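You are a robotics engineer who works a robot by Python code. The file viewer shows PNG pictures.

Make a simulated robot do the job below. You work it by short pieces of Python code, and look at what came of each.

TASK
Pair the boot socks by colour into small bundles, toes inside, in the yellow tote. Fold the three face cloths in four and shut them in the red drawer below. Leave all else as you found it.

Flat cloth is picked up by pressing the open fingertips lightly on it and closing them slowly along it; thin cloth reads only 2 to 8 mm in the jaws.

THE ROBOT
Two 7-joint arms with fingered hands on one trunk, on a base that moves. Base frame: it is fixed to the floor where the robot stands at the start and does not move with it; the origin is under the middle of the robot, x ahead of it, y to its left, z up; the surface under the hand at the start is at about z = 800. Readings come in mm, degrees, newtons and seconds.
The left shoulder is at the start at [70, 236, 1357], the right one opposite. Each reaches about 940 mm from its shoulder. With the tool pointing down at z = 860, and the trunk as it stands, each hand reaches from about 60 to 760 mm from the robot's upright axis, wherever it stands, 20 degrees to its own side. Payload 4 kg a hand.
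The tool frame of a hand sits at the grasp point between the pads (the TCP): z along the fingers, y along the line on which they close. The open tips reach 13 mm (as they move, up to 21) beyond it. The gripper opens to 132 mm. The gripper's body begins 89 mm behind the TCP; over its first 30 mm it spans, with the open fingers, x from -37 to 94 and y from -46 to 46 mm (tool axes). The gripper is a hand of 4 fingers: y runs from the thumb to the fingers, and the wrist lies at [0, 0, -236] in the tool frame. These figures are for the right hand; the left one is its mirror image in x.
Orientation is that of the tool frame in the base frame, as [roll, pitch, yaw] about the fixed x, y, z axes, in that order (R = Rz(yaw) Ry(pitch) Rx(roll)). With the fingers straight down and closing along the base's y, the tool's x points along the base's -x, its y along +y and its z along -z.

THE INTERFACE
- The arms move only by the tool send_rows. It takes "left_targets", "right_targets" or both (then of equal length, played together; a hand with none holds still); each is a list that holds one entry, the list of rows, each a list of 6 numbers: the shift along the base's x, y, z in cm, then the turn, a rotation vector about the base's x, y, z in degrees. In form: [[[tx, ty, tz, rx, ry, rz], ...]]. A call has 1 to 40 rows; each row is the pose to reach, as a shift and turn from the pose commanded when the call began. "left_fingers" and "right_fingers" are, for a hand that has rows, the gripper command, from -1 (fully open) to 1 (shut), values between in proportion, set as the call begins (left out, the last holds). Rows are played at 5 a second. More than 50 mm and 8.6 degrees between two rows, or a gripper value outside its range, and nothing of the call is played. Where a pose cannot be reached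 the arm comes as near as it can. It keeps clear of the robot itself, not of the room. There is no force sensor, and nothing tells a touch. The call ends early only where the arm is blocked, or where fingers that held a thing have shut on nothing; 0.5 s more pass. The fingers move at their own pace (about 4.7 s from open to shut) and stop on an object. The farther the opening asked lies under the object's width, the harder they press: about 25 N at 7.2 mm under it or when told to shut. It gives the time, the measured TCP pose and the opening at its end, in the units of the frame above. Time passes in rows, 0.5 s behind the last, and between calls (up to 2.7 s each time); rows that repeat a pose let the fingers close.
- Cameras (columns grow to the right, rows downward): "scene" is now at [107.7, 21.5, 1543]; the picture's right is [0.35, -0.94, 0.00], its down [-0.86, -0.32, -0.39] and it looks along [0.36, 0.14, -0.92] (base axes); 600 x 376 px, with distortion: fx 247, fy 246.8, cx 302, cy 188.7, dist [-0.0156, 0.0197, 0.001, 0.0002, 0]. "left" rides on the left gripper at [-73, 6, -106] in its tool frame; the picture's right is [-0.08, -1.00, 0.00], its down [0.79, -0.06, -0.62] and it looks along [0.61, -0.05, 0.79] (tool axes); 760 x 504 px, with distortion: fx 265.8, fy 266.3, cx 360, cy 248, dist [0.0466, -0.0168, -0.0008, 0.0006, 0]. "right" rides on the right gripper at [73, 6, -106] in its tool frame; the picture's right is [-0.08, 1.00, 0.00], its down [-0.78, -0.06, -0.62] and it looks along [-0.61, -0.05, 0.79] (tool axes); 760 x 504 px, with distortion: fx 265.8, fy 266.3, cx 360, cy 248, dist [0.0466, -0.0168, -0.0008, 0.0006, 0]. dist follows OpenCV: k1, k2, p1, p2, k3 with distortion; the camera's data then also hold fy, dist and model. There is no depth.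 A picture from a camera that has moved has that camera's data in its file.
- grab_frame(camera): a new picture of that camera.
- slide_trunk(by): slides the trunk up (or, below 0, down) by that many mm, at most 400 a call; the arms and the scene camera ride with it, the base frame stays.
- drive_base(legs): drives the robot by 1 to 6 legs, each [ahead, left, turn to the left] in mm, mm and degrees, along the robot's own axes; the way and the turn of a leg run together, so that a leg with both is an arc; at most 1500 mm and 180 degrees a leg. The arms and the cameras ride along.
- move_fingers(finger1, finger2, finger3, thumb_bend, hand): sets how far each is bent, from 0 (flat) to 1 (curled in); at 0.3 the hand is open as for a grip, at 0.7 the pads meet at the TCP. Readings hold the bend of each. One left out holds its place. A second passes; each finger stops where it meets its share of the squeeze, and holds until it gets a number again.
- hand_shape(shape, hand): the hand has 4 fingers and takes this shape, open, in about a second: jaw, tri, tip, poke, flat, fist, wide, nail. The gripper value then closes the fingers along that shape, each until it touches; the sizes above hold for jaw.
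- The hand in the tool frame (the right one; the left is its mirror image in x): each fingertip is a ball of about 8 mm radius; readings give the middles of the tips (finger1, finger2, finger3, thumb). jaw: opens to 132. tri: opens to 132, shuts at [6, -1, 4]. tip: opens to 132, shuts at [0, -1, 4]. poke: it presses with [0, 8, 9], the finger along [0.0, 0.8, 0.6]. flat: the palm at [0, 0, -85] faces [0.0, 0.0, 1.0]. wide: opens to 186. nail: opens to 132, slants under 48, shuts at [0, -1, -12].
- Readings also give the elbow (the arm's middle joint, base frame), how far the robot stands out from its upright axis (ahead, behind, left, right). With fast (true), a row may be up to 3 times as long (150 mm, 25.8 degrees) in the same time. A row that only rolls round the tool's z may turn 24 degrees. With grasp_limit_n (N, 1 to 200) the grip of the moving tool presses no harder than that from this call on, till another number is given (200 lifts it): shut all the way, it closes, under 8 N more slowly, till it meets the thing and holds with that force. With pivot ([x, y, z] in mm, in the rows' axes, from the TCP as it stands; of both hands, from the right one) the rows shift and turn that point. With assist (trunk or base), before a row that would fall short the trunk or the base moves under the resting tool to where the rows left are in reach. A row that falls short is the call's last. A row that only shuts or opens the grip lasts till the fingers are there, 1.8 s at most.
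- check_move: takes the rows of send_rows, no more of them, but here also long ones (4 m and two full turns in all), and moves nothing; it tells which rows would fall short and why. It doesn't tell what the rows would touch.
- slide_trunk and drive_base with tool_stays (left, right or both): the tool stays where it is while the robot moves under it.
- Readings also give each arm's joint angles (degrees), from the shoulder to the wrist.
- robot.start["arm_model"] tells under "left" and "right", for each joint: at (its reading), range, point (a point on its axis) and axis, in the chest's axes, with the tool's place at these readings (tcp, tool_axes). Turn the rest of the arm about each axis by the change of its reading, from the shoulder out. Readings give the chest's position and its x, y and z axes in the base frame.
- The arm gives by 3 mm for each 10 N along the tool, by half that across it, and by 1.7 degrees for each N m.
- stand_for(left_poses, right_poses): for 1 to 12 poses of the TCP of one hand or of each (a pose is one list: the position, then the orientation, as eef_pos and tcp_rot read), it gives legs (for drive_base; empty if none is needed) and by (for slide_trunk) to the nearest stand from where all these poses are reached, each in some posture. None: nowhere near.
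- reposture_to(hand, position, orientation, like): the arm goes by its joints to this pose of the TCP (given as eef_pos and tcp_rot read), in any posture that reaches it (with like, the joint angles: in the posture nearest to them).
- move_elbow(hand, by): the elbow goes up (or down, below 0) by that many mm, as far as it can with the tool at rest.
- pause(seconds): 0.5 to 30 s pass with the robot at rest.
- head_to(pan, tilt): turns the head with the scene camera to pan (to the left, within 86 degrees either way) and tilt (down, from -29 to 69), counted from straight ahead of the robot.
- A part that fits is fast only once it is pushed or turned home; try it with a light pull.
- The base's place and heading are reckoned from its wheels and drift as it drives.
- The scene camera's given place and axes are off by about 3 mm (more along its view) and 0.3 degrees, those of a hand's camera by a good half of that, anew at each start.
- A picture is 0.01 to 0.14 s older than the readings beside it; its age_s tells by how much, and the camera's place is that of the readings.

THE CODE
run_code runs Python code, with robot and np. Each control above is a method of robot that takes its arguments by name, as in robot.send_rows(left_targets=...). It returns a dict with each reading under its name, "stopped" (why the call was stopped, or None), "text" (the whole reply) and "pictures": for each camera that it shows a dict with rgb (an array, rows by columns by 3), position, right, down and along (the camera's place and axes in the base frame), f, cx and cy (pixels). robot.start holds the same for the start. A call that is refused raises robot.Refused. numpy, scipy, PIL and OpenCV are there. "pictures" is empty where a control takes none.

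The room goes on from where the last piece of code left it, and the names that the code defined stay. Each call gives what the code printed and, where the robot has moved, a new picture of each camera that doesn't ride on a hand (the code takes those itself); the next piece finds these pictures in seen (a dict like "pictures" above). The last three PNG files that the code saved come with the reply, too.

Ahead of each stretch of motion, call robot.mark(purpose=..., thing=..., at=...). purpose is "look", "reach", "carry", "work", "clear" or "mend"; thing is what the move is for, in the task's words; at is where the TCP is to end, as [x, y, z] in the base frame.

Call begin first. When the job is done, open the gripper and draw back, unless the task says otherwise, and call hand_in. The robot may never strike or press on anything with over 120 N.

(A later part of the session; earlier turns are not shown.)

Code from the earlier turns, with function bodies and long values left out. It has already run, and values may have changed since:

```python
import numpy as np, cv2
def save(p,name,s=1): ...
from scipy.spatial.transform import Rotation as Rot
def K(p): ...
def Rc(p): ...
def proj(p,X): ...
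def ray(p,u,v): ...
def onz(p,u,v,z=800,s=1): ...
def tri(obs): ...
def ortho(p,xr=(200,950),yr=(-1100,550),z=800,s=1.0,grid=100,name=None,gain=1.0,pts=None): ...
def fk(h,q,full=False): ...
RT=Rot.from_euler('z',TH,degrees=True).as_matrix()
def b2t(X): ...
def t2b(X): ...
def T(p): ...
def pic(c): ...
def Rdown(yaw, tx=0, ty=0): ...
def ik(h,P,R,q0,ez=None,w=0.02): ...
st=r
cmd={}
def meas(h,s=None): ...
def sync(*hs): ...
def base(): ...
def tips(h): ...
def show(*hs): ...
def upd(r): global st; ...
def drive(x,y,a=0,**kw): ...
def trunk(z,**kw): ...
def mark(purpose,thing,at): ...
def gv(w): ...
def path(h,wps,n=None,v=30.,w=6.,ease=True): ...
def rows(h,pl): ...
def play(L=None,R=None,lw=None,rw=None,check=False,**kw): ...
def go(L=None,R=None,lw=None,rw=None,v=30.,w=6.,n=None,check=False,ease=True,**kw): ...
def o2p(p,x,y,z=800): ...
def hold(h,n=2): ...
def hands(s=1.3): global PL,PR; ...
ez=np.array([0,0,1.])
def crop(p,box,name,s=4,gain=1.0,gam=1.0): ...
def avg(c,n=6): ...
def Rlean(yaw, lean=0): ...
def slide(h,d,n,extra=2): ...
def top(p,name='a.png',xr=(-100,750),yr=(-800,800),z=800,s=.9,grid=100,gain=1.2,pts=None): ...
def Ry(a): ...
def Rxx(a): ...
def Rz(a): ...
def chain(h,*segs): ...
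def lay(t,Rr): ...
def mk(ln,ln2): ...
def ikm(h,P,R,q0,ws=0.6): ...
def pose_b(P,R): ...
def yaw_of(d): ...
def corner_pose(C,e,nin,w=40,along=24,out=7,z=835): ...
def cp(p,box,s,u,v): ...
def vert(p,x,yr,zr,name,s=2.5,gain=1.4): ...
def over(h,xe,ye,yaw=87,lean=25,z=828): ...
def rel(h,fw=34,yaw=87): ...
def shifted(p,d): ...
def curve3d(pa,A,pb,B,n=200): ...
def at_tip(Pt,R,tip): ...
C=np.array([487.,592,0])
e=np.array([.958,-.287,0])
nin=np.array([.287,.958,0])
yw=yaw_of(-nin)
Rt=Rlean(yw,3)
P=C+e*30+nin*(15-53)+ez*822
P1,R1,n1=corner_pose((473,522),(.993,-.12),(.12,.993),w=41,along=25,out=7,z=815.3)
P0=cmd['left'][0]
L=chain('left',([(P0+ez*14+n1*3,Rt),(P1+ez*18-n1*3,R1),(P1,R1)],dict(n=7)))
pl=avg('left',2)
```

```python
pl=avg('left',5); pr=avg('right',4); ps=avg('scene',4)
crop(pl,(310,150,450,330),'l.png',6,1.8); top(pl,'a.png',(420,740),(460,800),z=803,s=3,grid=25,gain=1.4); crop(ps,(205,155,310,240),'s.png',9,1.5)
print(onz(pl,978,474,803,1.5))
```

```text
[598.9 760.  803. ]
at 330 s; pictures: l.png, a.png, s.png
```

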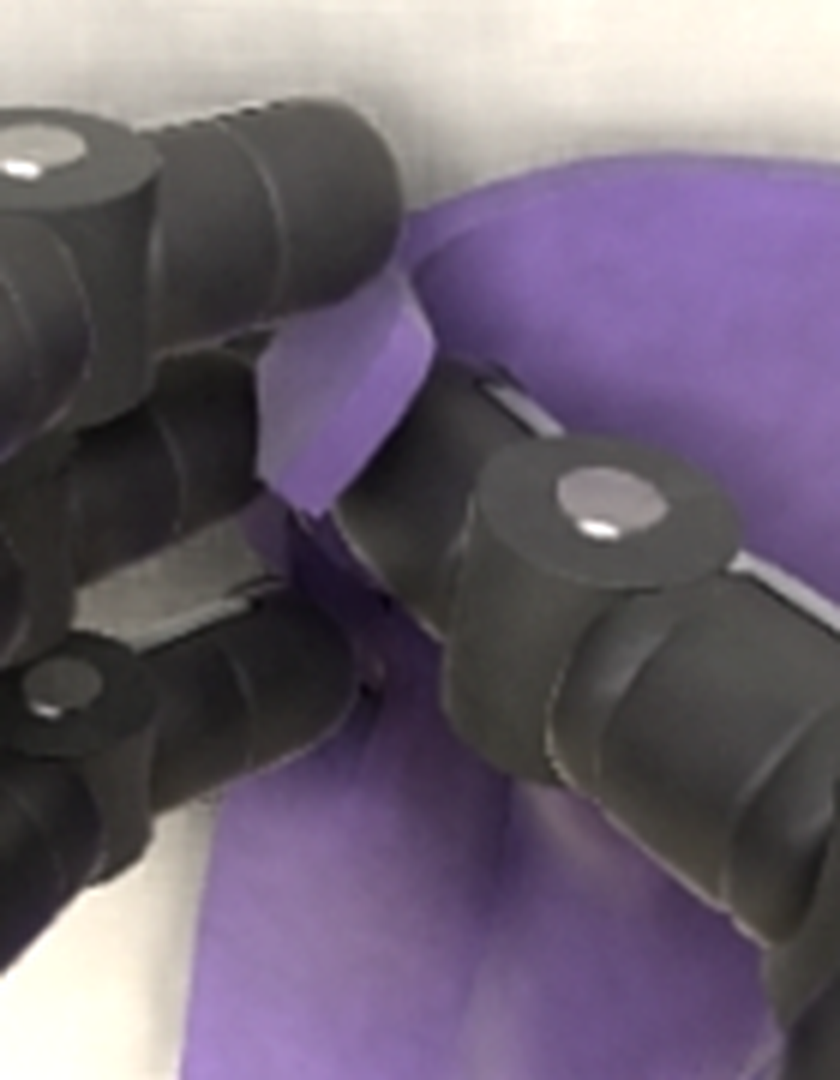

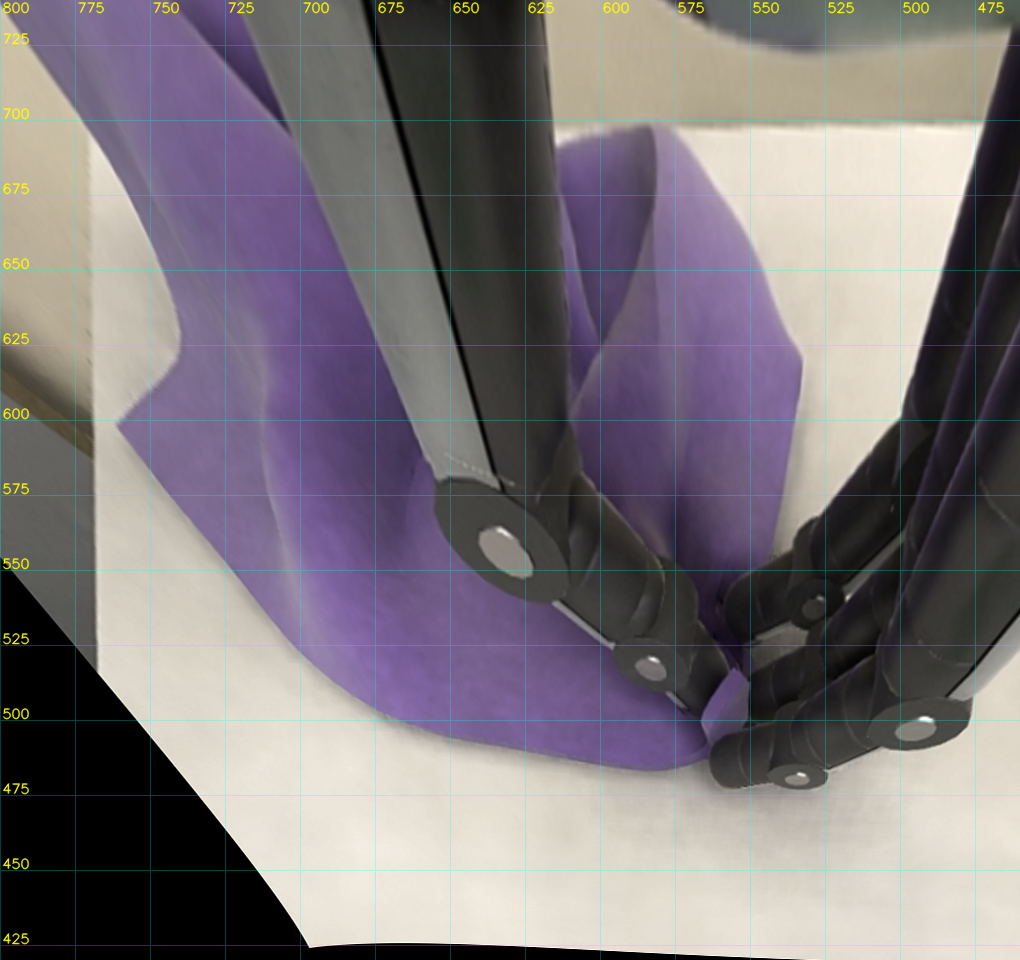

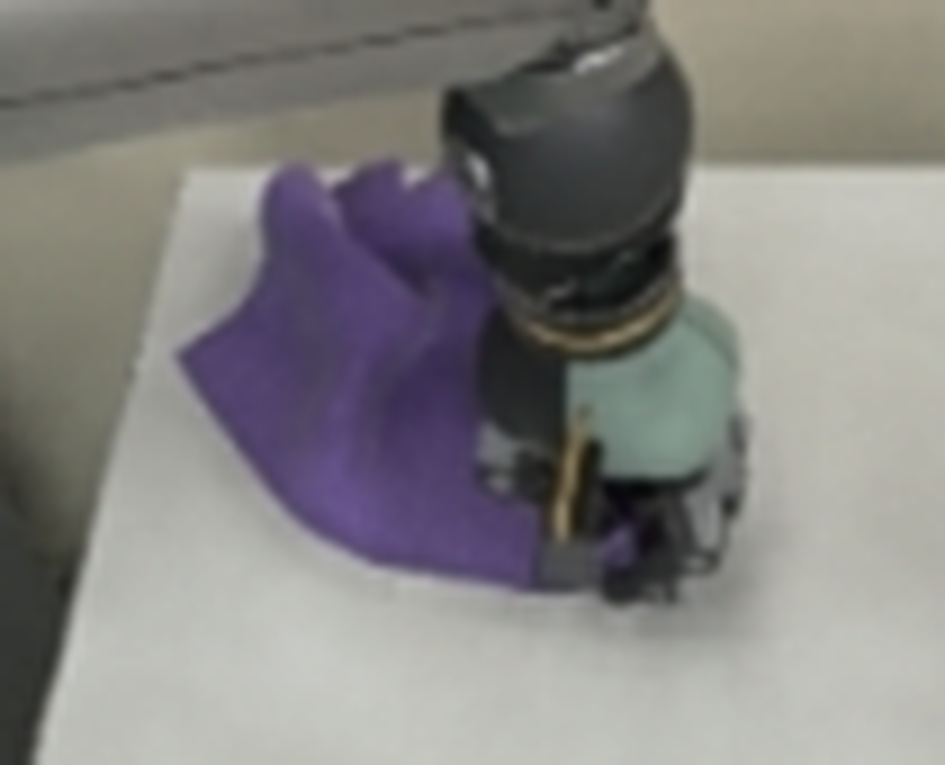

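```python
P0=cmd['left'][0]
Rr=Rxx(55)@Rdown(90)
L=[(P0+np.array([-4,0,45]),R1),([470,555,980],Rdown(150)),([420,550,1110],Rdown(115)),([400,550,1195],Rdown(95))]
R=[([400,290,985],Rr)]
ok=go(L,R,v=28,check=True); print(ok)
```

```text
every row is in reach
True
at 330 s; pictures: scene
```

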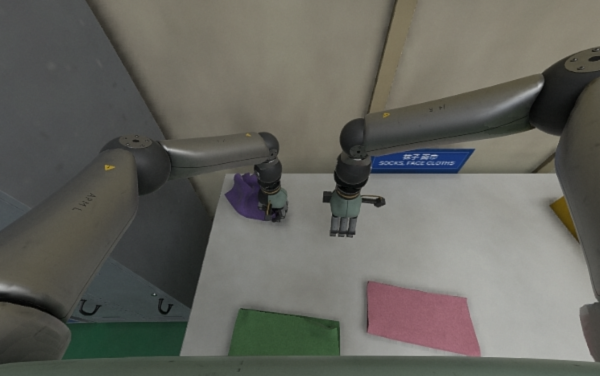

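```python
def chestT():
    c=b2t(st['chest position']); A=RT.T@np.array(st['chest axes']).T
    return c,A
def elbow_pred(h,wps):
    c,A=chestT(); q=np.array(st[h+'_joint angles'],float)
    for P,R in wps:
        q,err,el=ikm(h,A.T@(np.asarray(P,float)-c),A.T@R,q); print(h,np.round(P),q.round(),round(err,1),(A@el+c).round())
print(b2t(st['left_elbow']),b2t(st['right_elbow']))
elbow_pred('left',[cmd['left']]+L); elbow_pred('right',[cmd['right']]+R)
```

```text
[ 315.2  729.3 1258. ] [ 317.2  118.2 1383.1]
left [502. 554. 815.] [  80.    9. -118.   60.  -59.    5.   47.] 0.0 [ 322.  721. 1270.]
left [498. 554. 860.] [  87.   11. -121.   70.  -59.    8.   54.] 0.0 [ 327.  734. 1313.]
left [470 555 980] [ 105.   16. -124.   90.  -61.   14.   43.] 0.0 [ 317.  763. 1418.]
left [ 420  550 1110] [ 125.   19. -124.  106.  -61.   26.   18.] 0.0 [ 269.  778. 1526.]
left [ 400  550 1195] [ 137.   19. -124.  108.  -61.   37.   -0.] 0.0 [ 224.  779. 1584.]
right [405. 349. 926.] [  99.   21. -123.  102.  -60.    3.   -8.] 0.0 [ 321.  120. 1382.]
right [400 290 985] [  89.   63. -120.  103.  -21.   34.  -42.] 0.0 [ 170.  -79. 1328.]
at 330 s; pictures: none, as the robot has not moved
```

```python
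mark('carry','purple face cloth',(400,550,1195))
go(L,R,rw=56,v=26)
show()
ps=avg('scene',3); pl=avg('left',3); pr=avg('right',3)
save(pl,'l.png',1.5); save(pr,'r.png',1.5); save(ps,'s.png',2)
```

```text
NOTE ["left joints allow a turn about the tool's z of: [180.0, -170.0]", "right joints allow a turn about the tool's z of: [220.0, -140.0]"]
left [ 399.   550.2 1195.6] err [-1.   0.2  0.6] 0.2 w 0.0 bend [0.74, 0.69, 0.75, 0.68] q [132, 22, -115, 108, -71, 34, -2]
    tips [[-22.4, -2.3, 2.6], [0.2, 8.0, 7.5], [22.8, -2.9, 1.8], [0.0, -11.2, 3.8]] low [1185.  1180.1 1185.8 1183.8]
right [399.4 290.6 985.5] err [-0.6  0.6  0.5] 0.1 w 54.6 bend [0.53, 0.53, 0.53, 0.54] q [88, 64, -118, 104, -23, 34, -42]
    tips [[22.7, 35.3, 5.3], [0.0, 36.0, 5.5], [-23.0, 35.1, 4.7], [-0.1, -37.4, 3.5]] low [955.8 974.3 993.6 975.6]
t 335.1 base [-84.4 452.4   0.5] chest z 1347.8
at 335 s; pictures: scene, l.png, r.png, s.png
```

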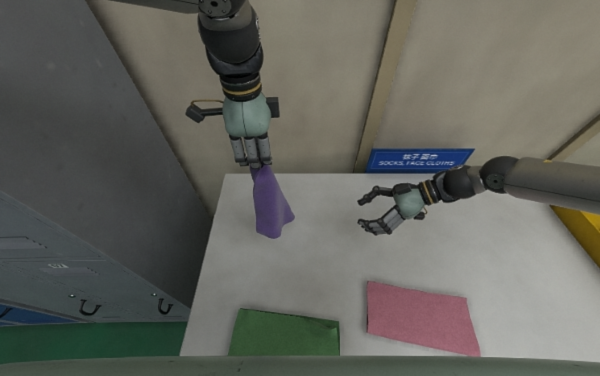

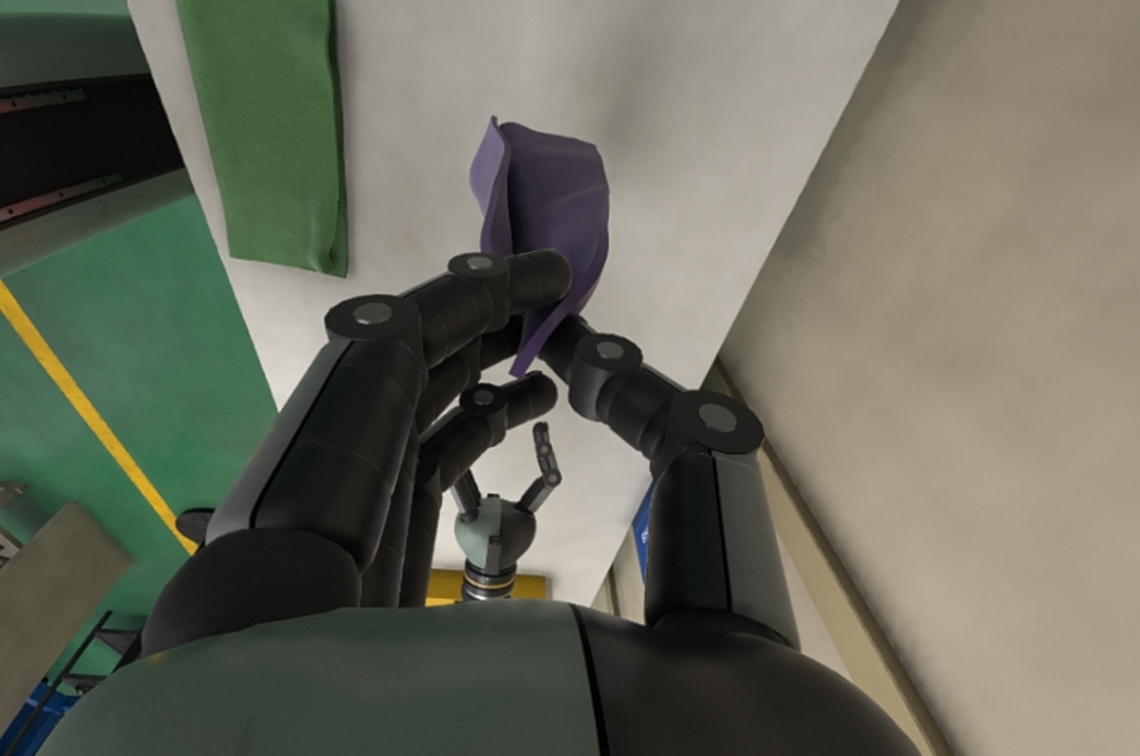

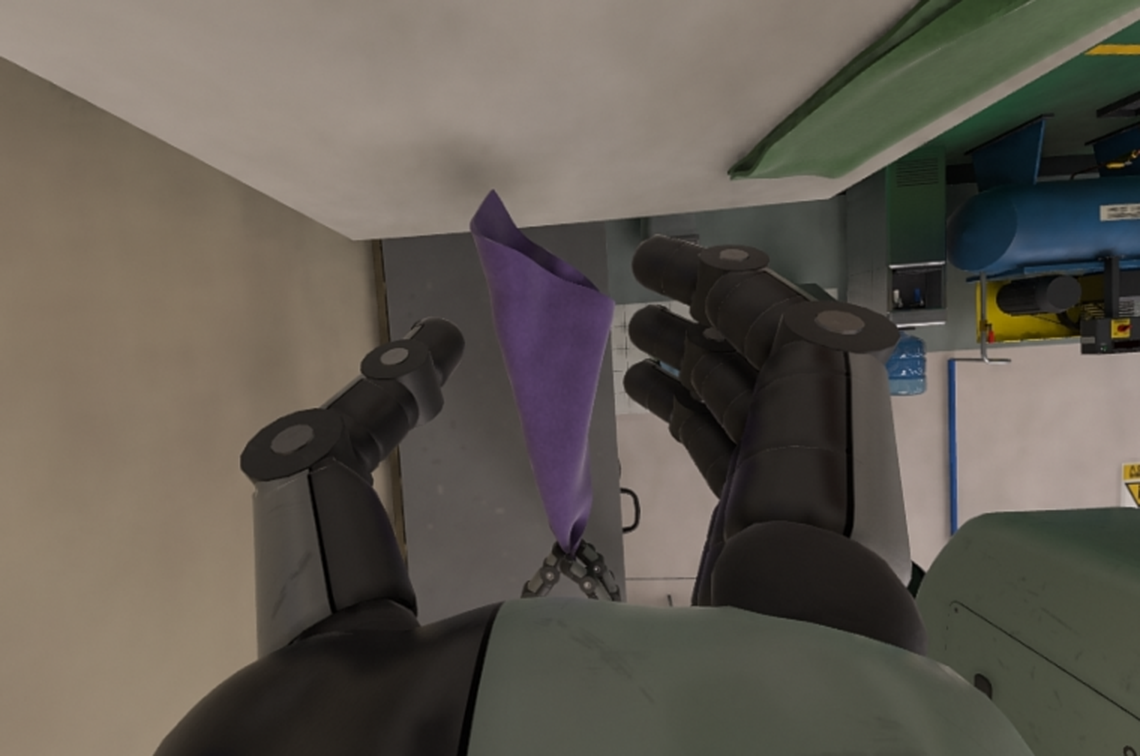

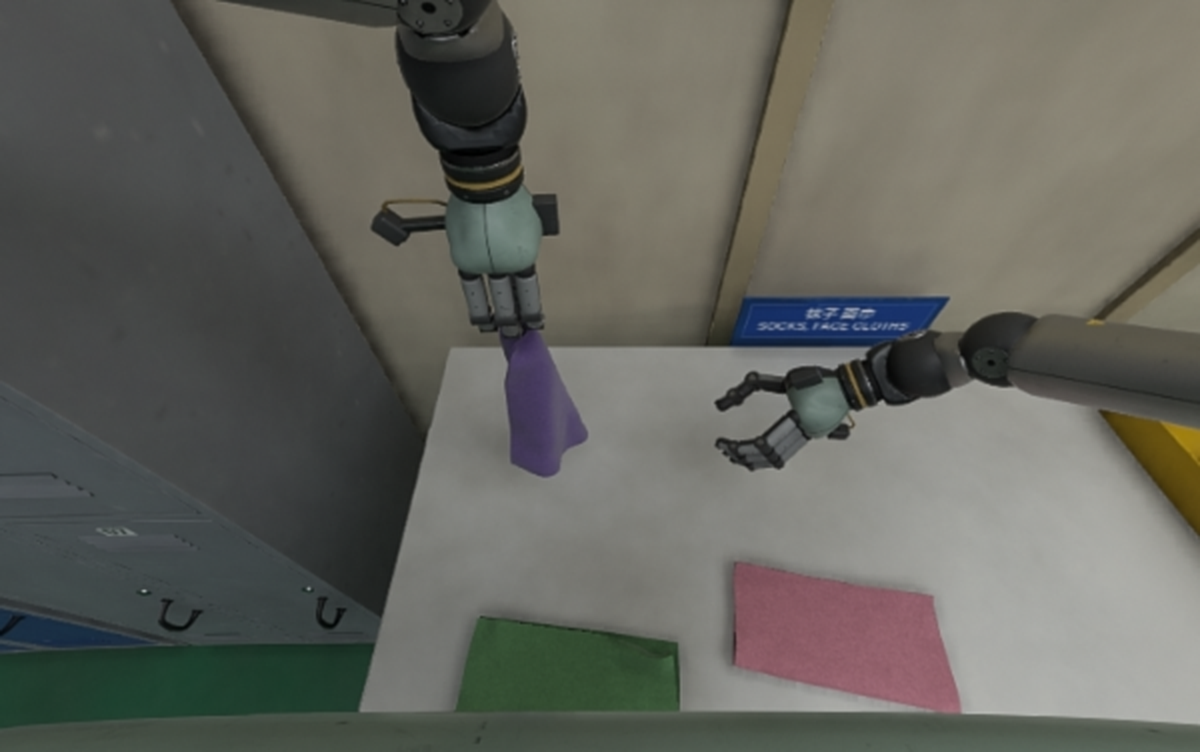

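```python
ps=avg('scene',8); pl=avg('left',8); pr=avg('right',8)
bs=(235,150,315,250); bl=(295,60,425,200); br=(295,110,425,390)
crop(ps,bs,'s.png',10,1.8); crop(pl,bl,'l.png',8,2.0); crop(pr,br,'r.png',4.5,2.0)
print(ps['position'],pl['position'],pr['position'])
```

```text
[  43.5  452.9 1551.7] [ 387.   621.7 1302.4] [393.3 160.3 987.1]
at 337 s; pictures: s.png, l.png, r.png
```

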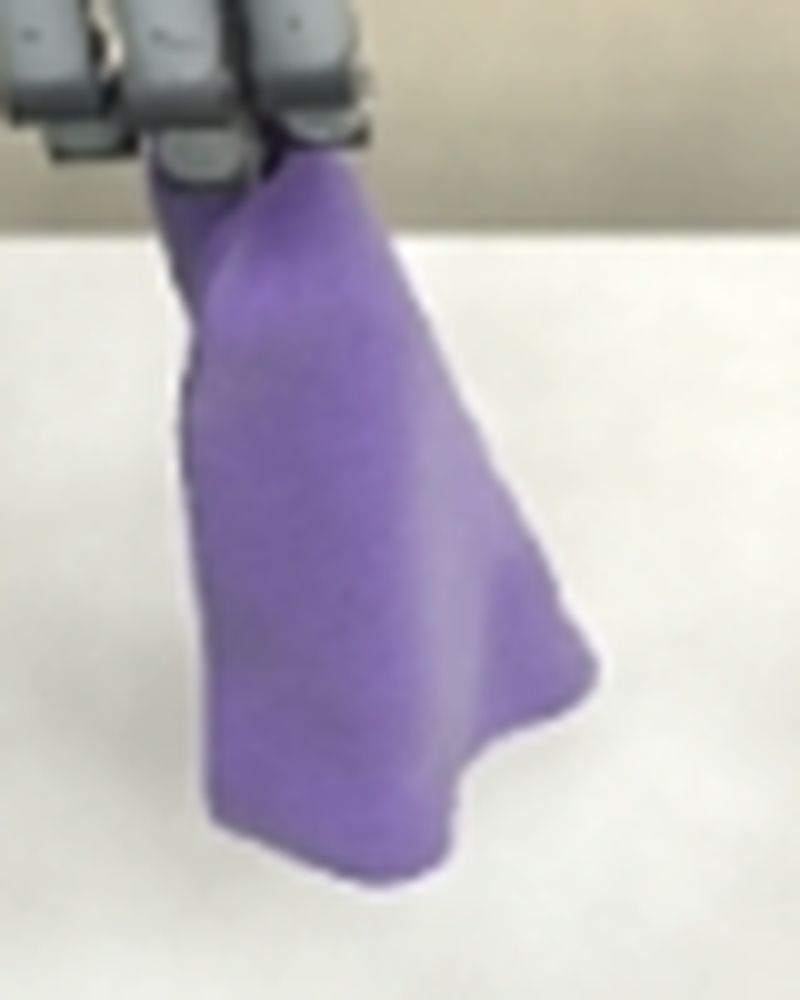

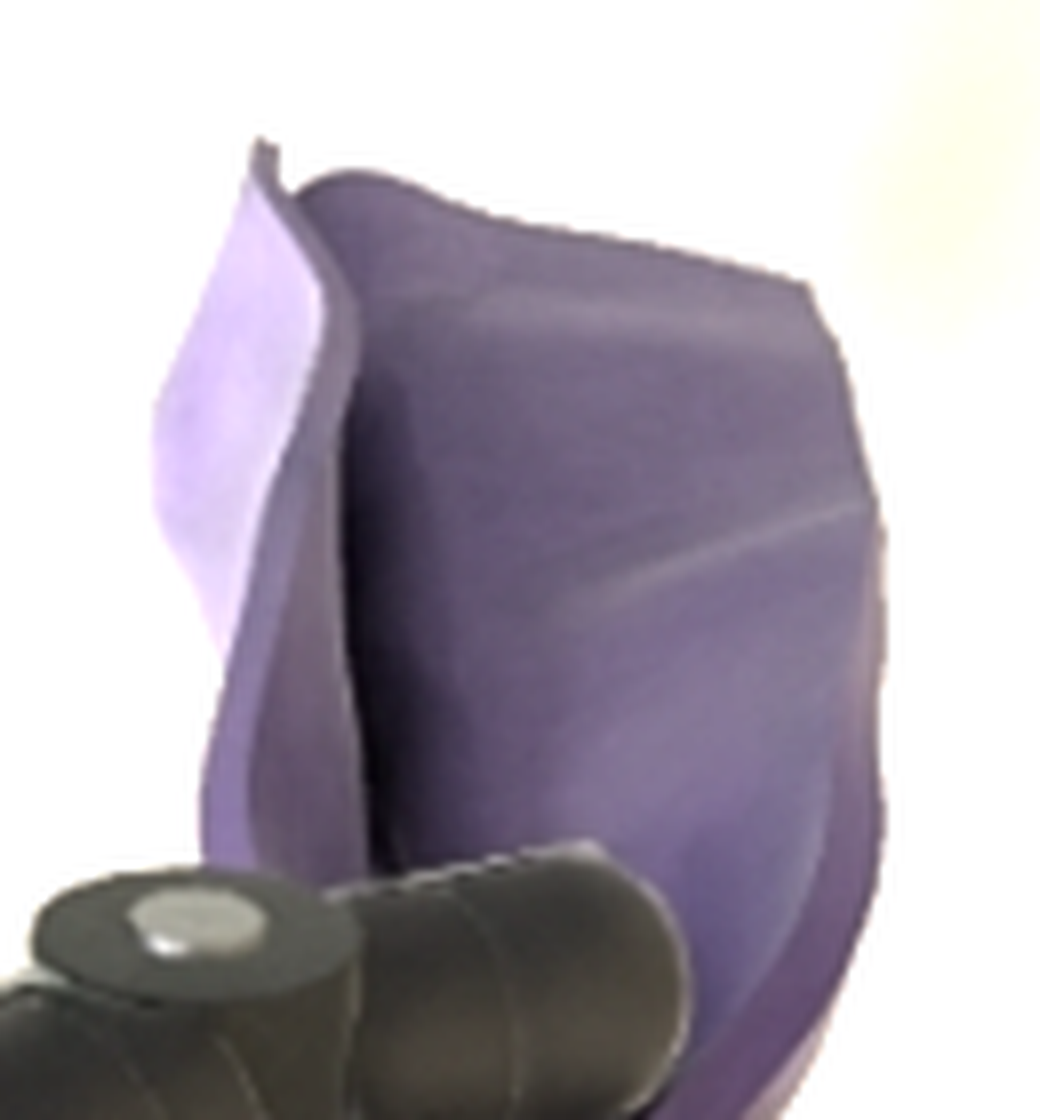

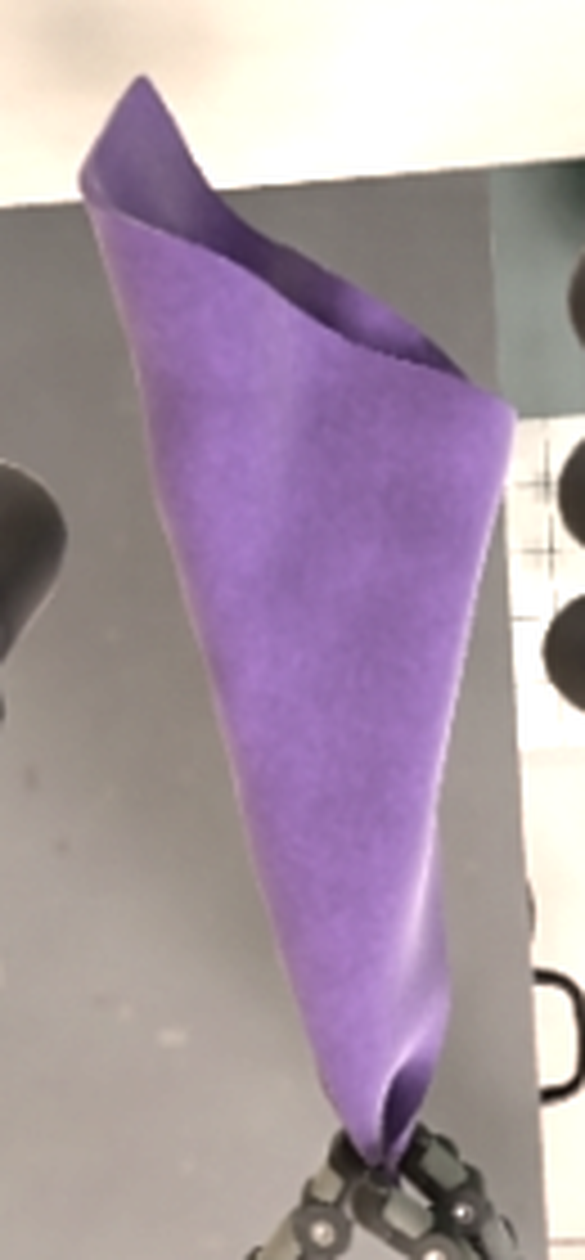

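```python
print('D',tri([cp(pl,bl,8,262,140),cp(ps,bs,10,212,815)]))
print('C',tri([cp(pr,br,4.5,142,75),cp(ps,bs,10,380,560)]))
A=meas('left')[0]
o=cp(pl,bl,8,808,285)
for z in (920,935,950): 
    X=onz(*o,z); print(X, np.linalg.norm(X-A))
def Rside(yaw,tilt):
    # right hand: tool turned about its closing axis so that the fingers point toward the inner side
    return Rdown(yaw)@Rot.from_euler('y',-tilt,degrees=True).as_matrix()
print(Rside(90,55).round(2)); print(Rr.round(2))
elbow_pred('right',[cmd['right'],([350,400,975],Rside(60,80)),([370,470,965],Rside(60,80))])
elbow_pred('left',[cmd['left'],([400,550,1195],Rdown(35)),([400,550,1195],Rdown(-25)),([380,560,1135],Rdown(-45)),([170,560,890],Rdown(-45))])
```

```text
D (array([358.7, 581.3, 957.4]), [1.0, 1.0])
C (array([475.4, 551.8, 850.7]), [31.8, 31.8])
[440.7 573.5 920. ] 279.7075603751195
[438.6 575.4 935. ] 264.7901111863126
[436.5 577.3 950. ] 249.9146123903935
[[-0.  -1.   0. ]
 [-0.6  0.   0.8]
 [-0.8  0.  -0.6]]
[[-0.  -1.   0. ]
 [-0.6  0.   0.8]
 [-0.8  0.  -0.6]]
right [400. 290. 985.] [  88.   63. -118.  103.  -23.   34.  -42.] 0.0 [ 169.  -81. 1324.]
right [350 400 975] [  53.   61. -115.  118.   31.    6.  -43.] 0.0 [ 136.  -72. 1218.]
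right [370 470 965] [  51.   49. -112.  113.   31.   -2.  -42.] 0.0 [ 176.  -26. 1182.]
left [ 400.  550. 1195.] [ 137.   19. -124.  108.  -61.   37.   -0.] 0.0 [ 223.  779. 1584.]
left [ 400  550 1195] [ 138.   19. -124.  108.  -61.   37.  -60.] 0.0 [ 223.  779. 1584.]
left [ 400  550 1195] [ 138.   19. -124.  108.  -61.   37. -120.] 0.0 [ 223.  779. 1584.]
left [ 380  560 1135] [ 131.   23. -123.  115.  -60.   27. -137.] 0.0 [ 244.  798. 1551.]
left [170 560 890] [  89.   17. -126.  136.  -63.  -26. -113.] 0.0 [ 321.  768. 1325.]
at 337 s; pictures: none, as the robot has not moved
```

```python
L=[([400,550,1195],Rdown(-15))]
R=[([350,405,968],Rside(60,78))]
if go(L,R,w=7,check=True):
    mark('reach','purple face cloth',(400,505,965))
    go(L,R,w=7)
    show()
ps=avg('scene',8); pl=avg('left',8); pr=avg('right',8)
save(pl,'l.png',1.5); save(pr,'r.png',1.5); crop(ps,(220,130,380,280),'s.png',6,1.5)
```

```text
every row is in reach
NOTE ["left joints allow a turn about the tool's z of: [70.0, -280.0]", "right joints allow a turn about the tool's z of: [220.0, -130.0]"]
left [ 398.8  550.2 1195.6] err [-1.2  0.2  0.6] 0.3 w 0.0 bend [0.74, 0.69, 0.75, 0.68] q [140, 18, -127, 109, -56, 39, -109]
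    tips [[-22.4, -2.3, 2.6], [0.3, 8.9, 7.0], [22.8, -2.9, 1.8], [-0.3, -9.4, 2.4]] low [1185.  1180.6 1185.9 1185.2]
right [349.9 405.1 969. ] err [-0.1  0.1  1. ] 0.3 w 54.6 bend [0.53, 0.53, 0.53, 0.54] q [54, 60, -117, 119, 30, 3, -43]
    tips [[22.7, 35.3, 5.3], [0.0, 36.0, 5.5], [-23.0, 35.1, 4.7], [-0.1, -37.4, 3.5]] low [937.8 960.  982.6 960.2]
t 341.7 base [-84.4 452.4   0.5] chest z 1347.3
at 342 s; pictures: scene, l.png, r.png, s.png
```

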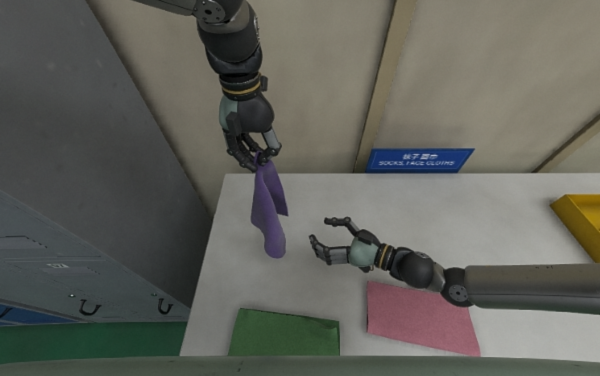

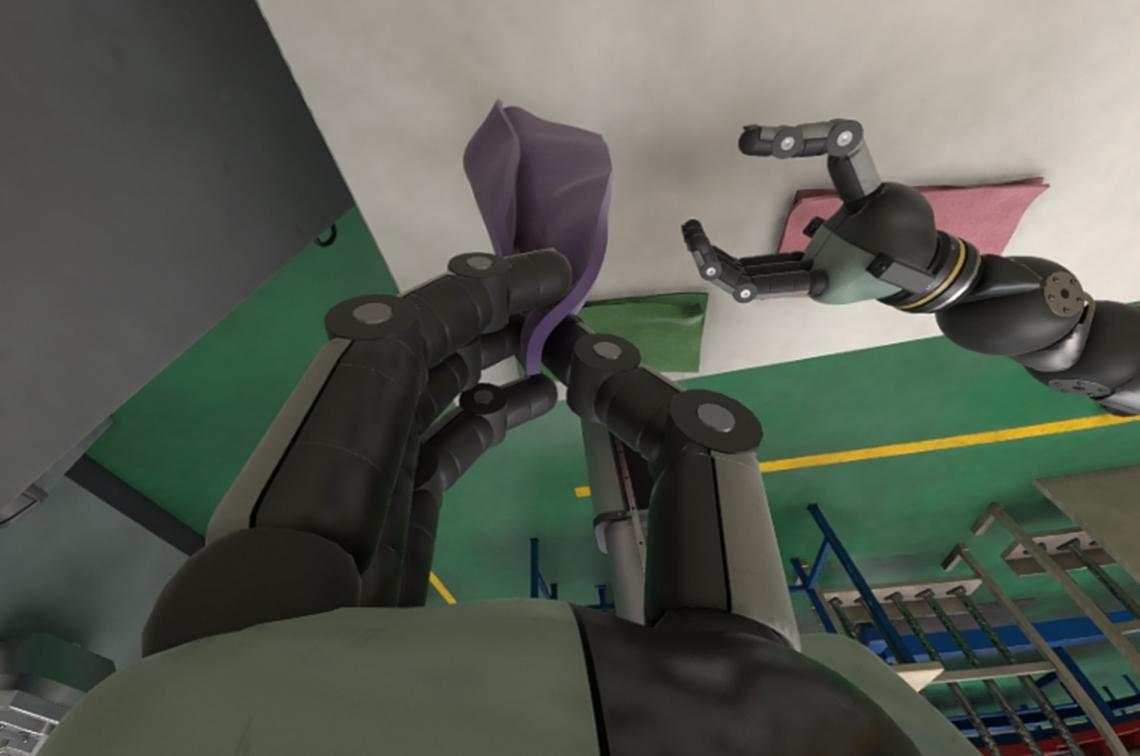

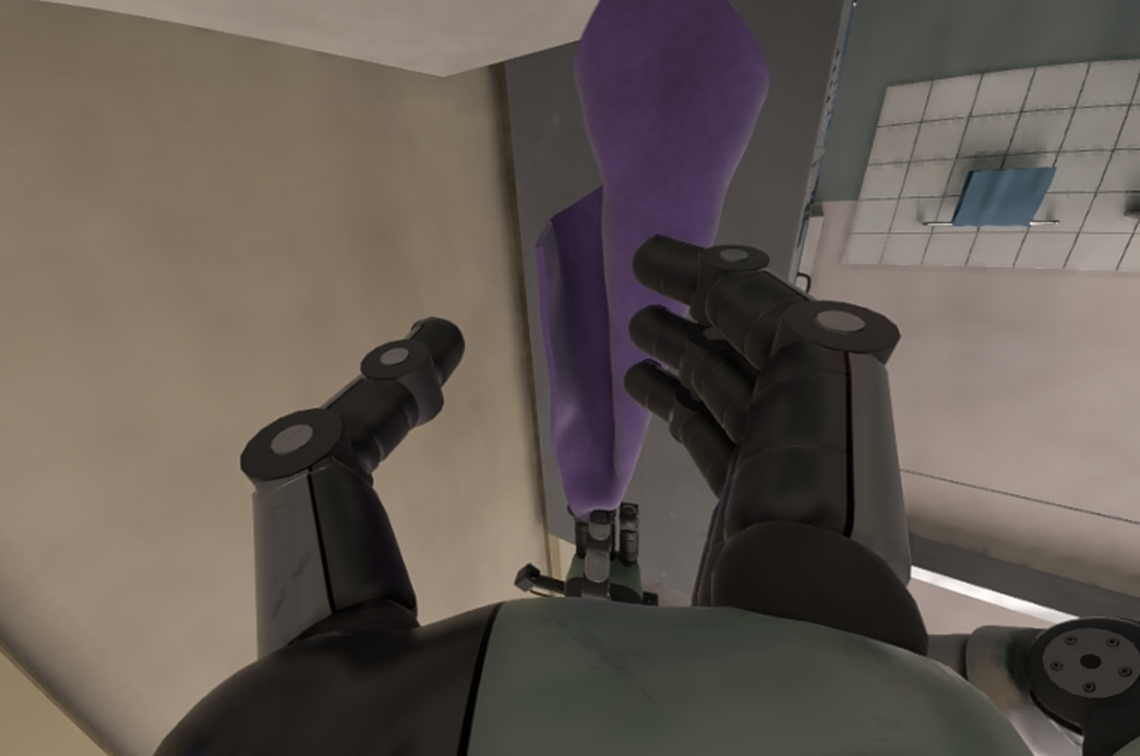

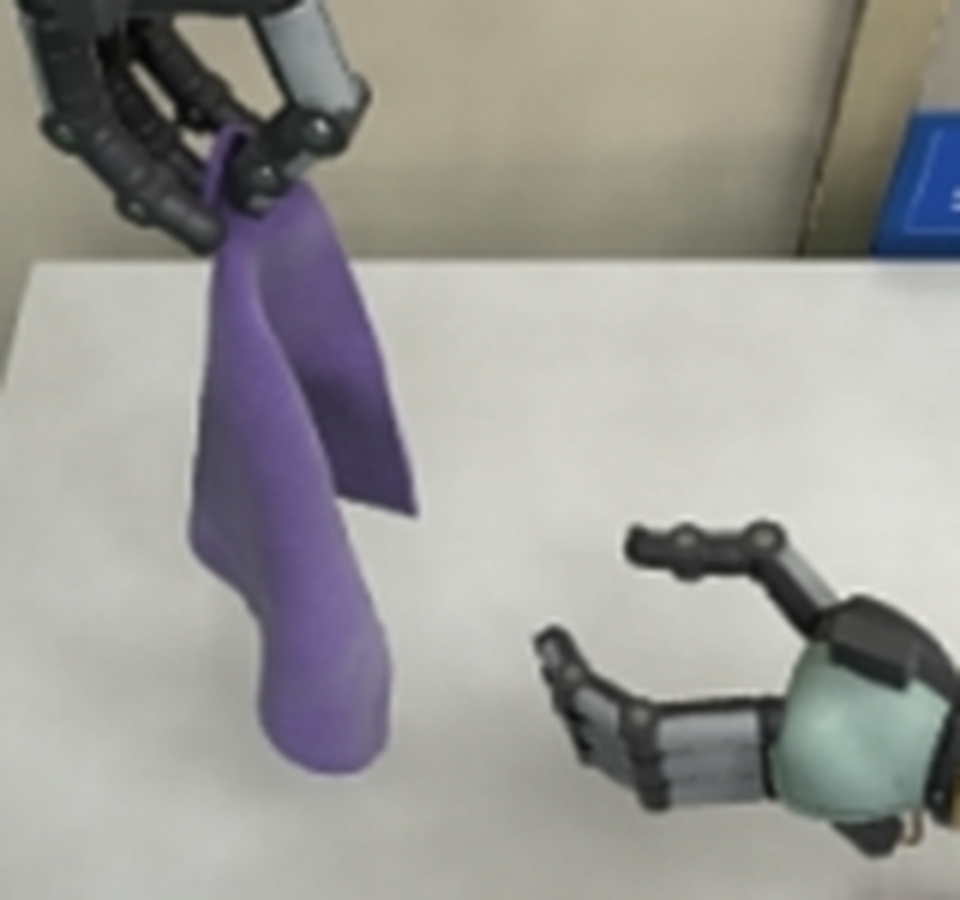

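```python
ps=avg('scene',8); pl=avg('left',8); pr=avg('right',8)
bs=(235,150,315,270); bl=(295,55,425,200); br=(330,80,490,350)
crop(ps,bs,'s.png',9,1.7); crop(pl,bl,'l.png',7,1.8); crop(pr,br,'r.png',4,2.2)
```

```text
at 342 s; pictures: s.png, l.png, r.png
```

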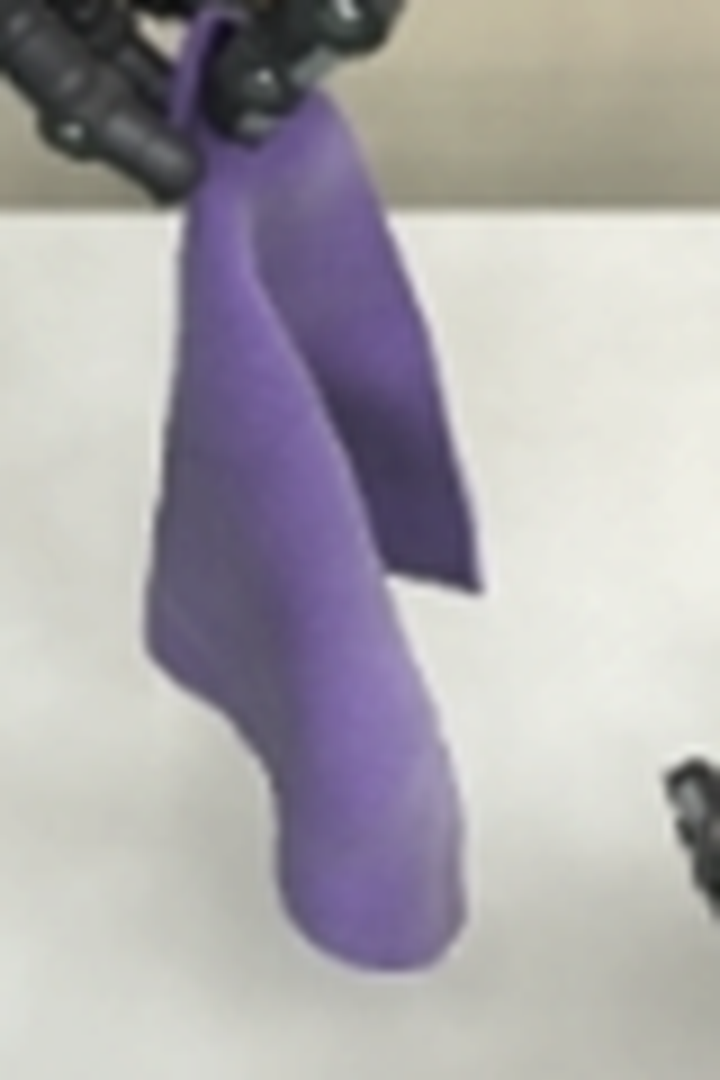

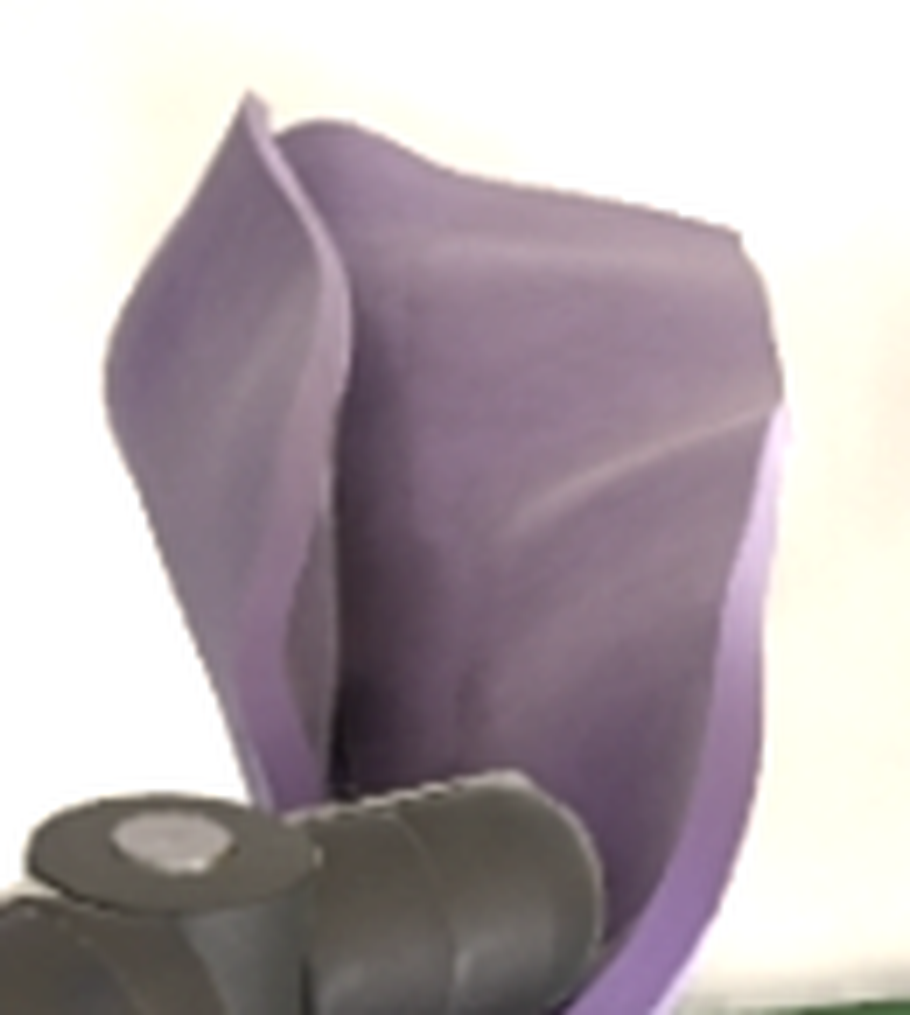

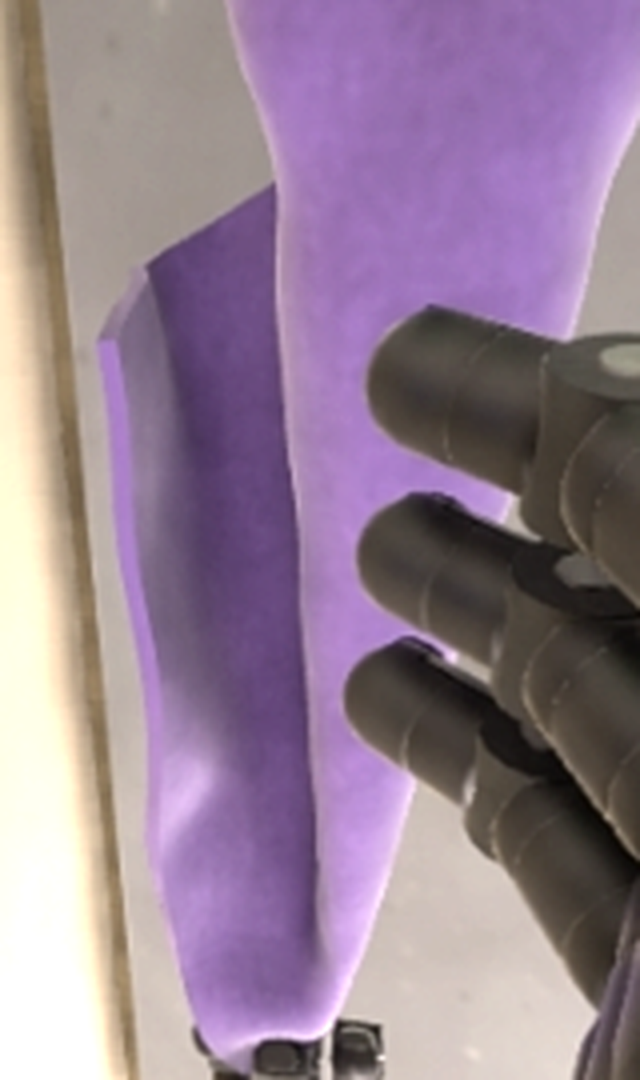

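```python
oB=[cp(ps,bs,9,481,592),cp(pl,bl,7,738,235),cp(pr,br,4,105,340)]
print(tri(oB),tri(oB[:2]),tri([oB[0],oB[2]]),tri(oB[1:]))
print('bottom edge')
curve3d(pr,[cp(pr,br,4,*q)[1:] for q in [(148,268),(210,225),(272,187)]],pl,[cp(pl,bl,7,*q)[1:] for q in [(738,235),(600,195),(450,172),(335,120)]])
print('long edge')
curve3d(pr,[cp(pr,br,4,*q)[1:] for q in [(112,400),(120,480),(135,590),(152,720)]],ps,[cp(ps,bs,9,*q)[1:] for q in [(481,592),(473,510),(445,400),(425,315),(385,225),(345,120)]])
print(tri([cp(ps,bs,9,445,750),cp(pr,br,4,275,170)]))
```

```text
(array([413.1, 498.7, 953.9]), [3.1, 4.2, 3.2]) (array([416., 498., 945.]), [1.1, 1.1]) (array([409.2, 496.5, 955.5]), [0.6, 0.6]) (array([415.1, 501.7, 956.1]), [2.8, 2.8])
bottom edge
(array([430.1, 545.8, 946.7]), [3.6, 3.6])
(array([422. , 548.1, 937.3]), [11.0, 11.0])
(array([414.1, 549.8, 929.5]), [18.0, 18.0])
long edge
(array([407.7, 496. , 967.2]), [0.0, 0.0])
(array([407.3, 496. , 984.4]), [0.0, 0.0])
(array([ 405.5,  496. , 1009.9]), [0.1, 0.1])
(array([ 405.8,  499.4, 1045.5]), [0.1, 0.1])
(array([372.5, 506.4, 925.6]), [2.0, 2.0])
at 342 s; pictures: none, as the robot has not moved
```

```python
Rg=Rside(64,78); ap=np.array([np.cos(np.radians(64)),np.sin(np.radians(64)),0]); th=-Rg[:,1]
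Pg=np.array([408,496,977.])+ap*17
R=[(Pg-ap*50+th*4,Rg),(Pg+th*4,Rg)]
if go(None,R,v=18,check=True):
    go(None,R,rw=36,v=18)
ps=avg('scene',4); pl=avg('left',4); pr=avg('right',4)
crop(pl,(280,30,520,230),'l.png',4,1.5); crop(pr,(200,40,600,400),'r.png',2.5,1.8); crop(ps,(220,130,380,280),'s.png',6,1.5)
```

```text
every row is in reach
NOTE ["right joints allow a turn about the tool's z of: [220.0, -150.0]"]
at 345 s; pictures: scene, l.png, r.png, s.png
```

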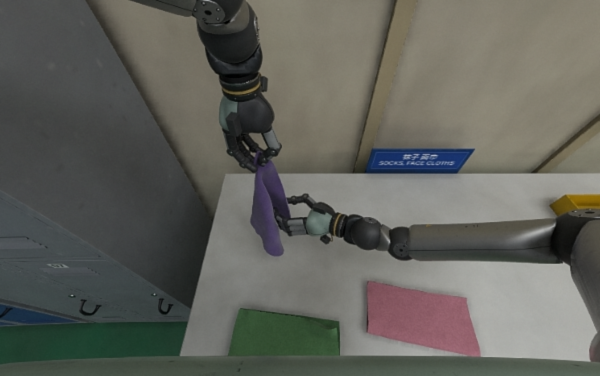

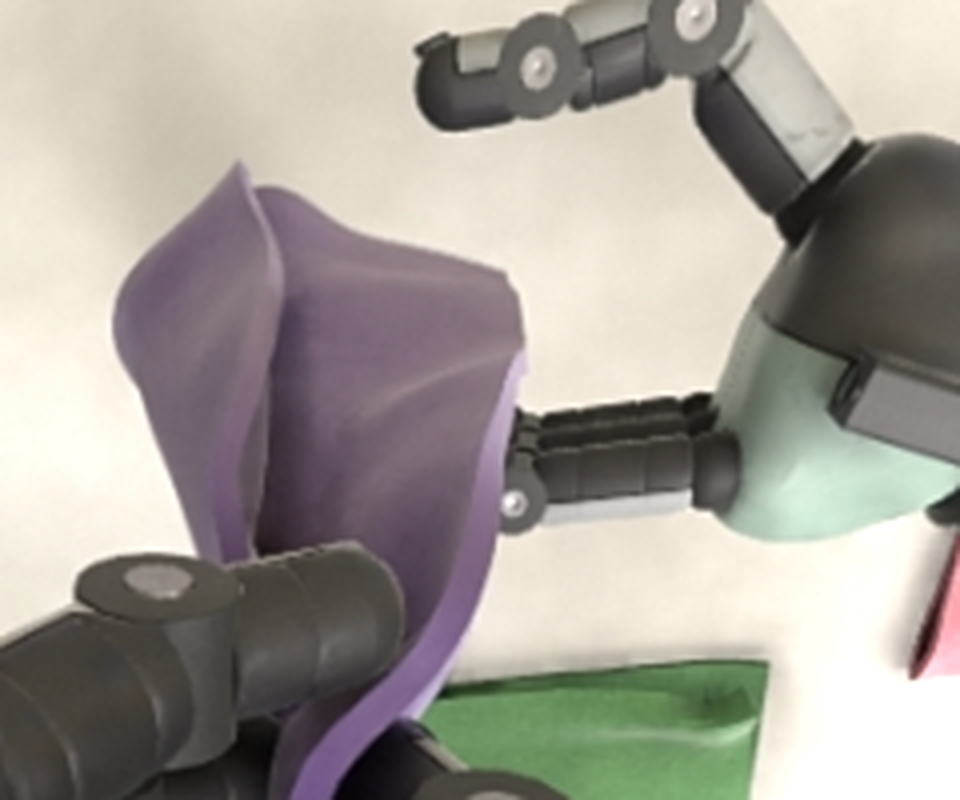

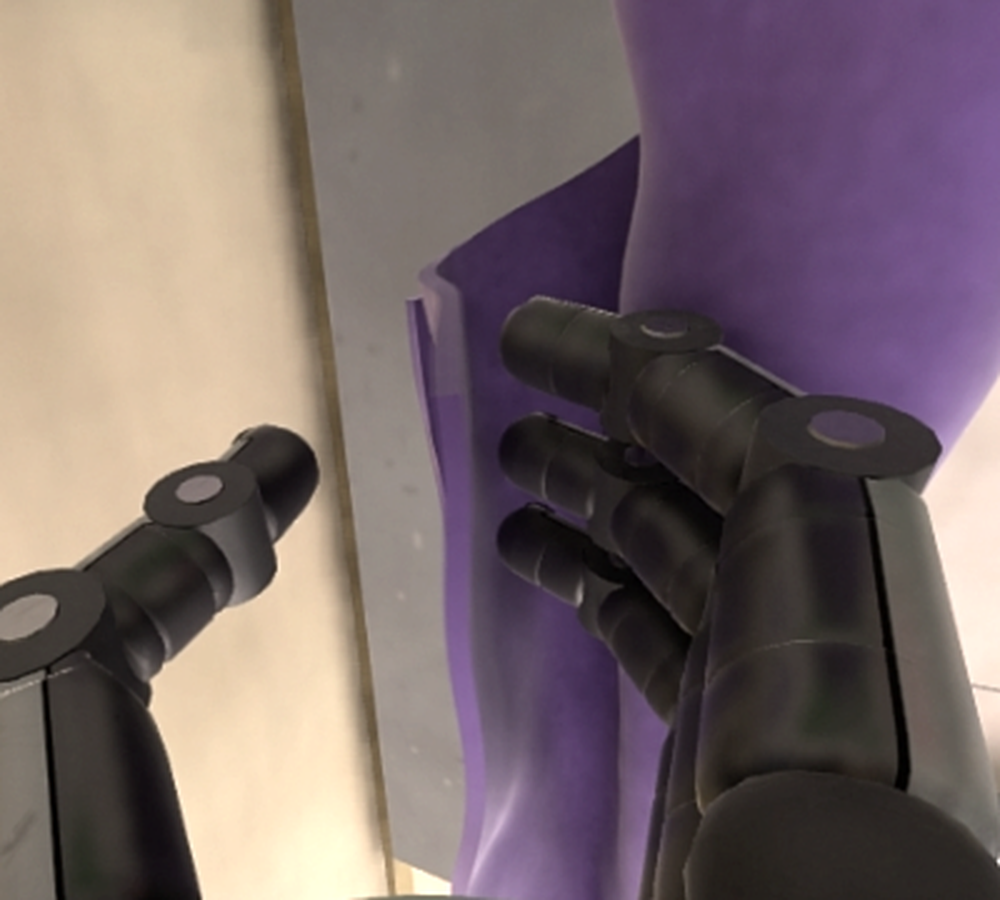

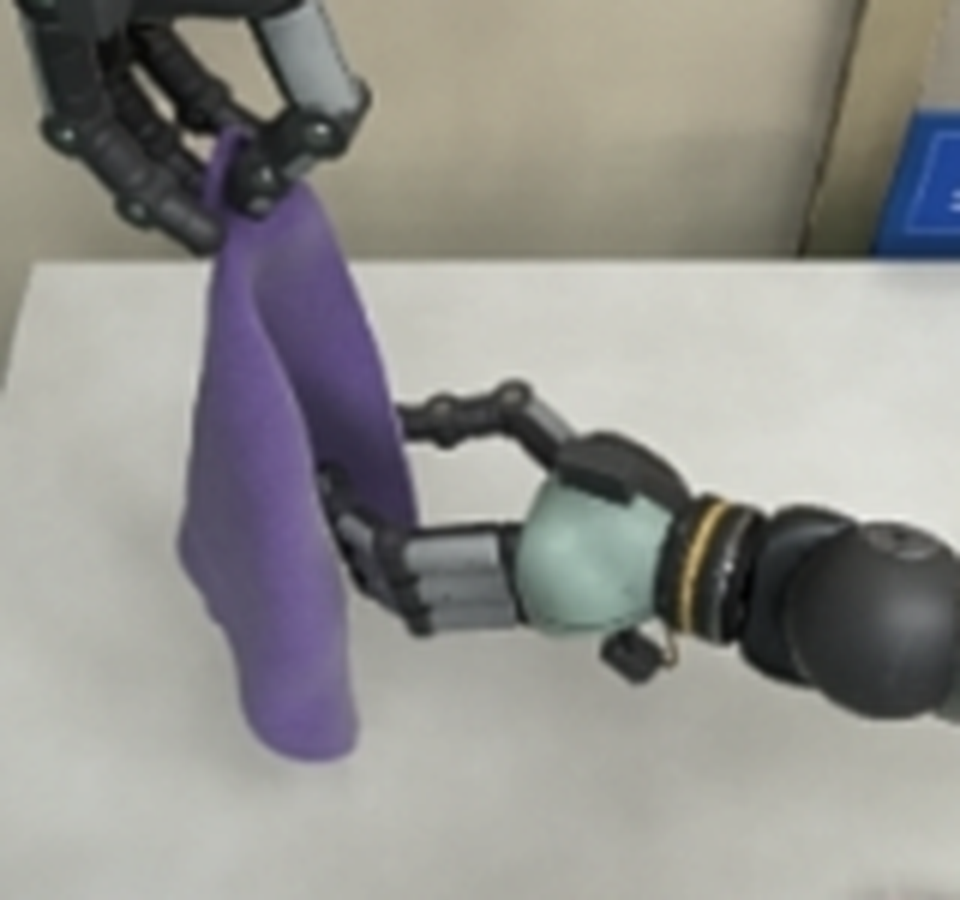

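```python
play(None,slide('right',-th*4,5,3),rw=0,grasp_limit_n=12)
show()
ps=avg('scene',4); pl=avg('left',4); pr=avg('right',4)
crop(pl,(280,30,520,230),'l.png',4,1.5); crop(pr,(200,40,600,400),'r.png',2.5,1.8); crop(ps,(220,130,380,280),'s.png',6,1.5)
print(np.linalg.norm(meas('left')[0]-meas('right')[0]))
```

```text
NOTE ["right joints allow a turn about the tool's z of: [220.0, -150.0]"]
left [ 398.8  550.6 1195.3] err [-1.2  0.6  0.3] 0.3 w 0.0 bend [0.74, 0.69, 0.75, 0.68] q [140, 18, -127, 109, -56, 38, -108]
    tips [[-22.4, -2.3, 2.6], [0.3, 8.9, 7.0], [22.8, -2.9, 1.8], [-0.3, -9.4, 2.4]] low [1184.7 1180.3 1185.6 1184.9]
right [414.5 512.  977.6] err [-0.9  0.7  0.6] 0.4 w 0.0 bend [0.75, 0.68, 0.73, 0.7] q [59, 43, -111, 108, 23, -3, -34]
    tips [[23.1, -3.8, 1.9], [-0.3, 10.3, 6.1], [-23.5, -0.4, 4.2], [-0.5, -7.2, 3.4]] low [946.6 968.6 991.7 969.4]
t 351.1 base [-84.4 452.4   0.5] chest z 1348.1
221.66411527353708
at 351 s; pictures: scene, l.png, r.png, s.png
```

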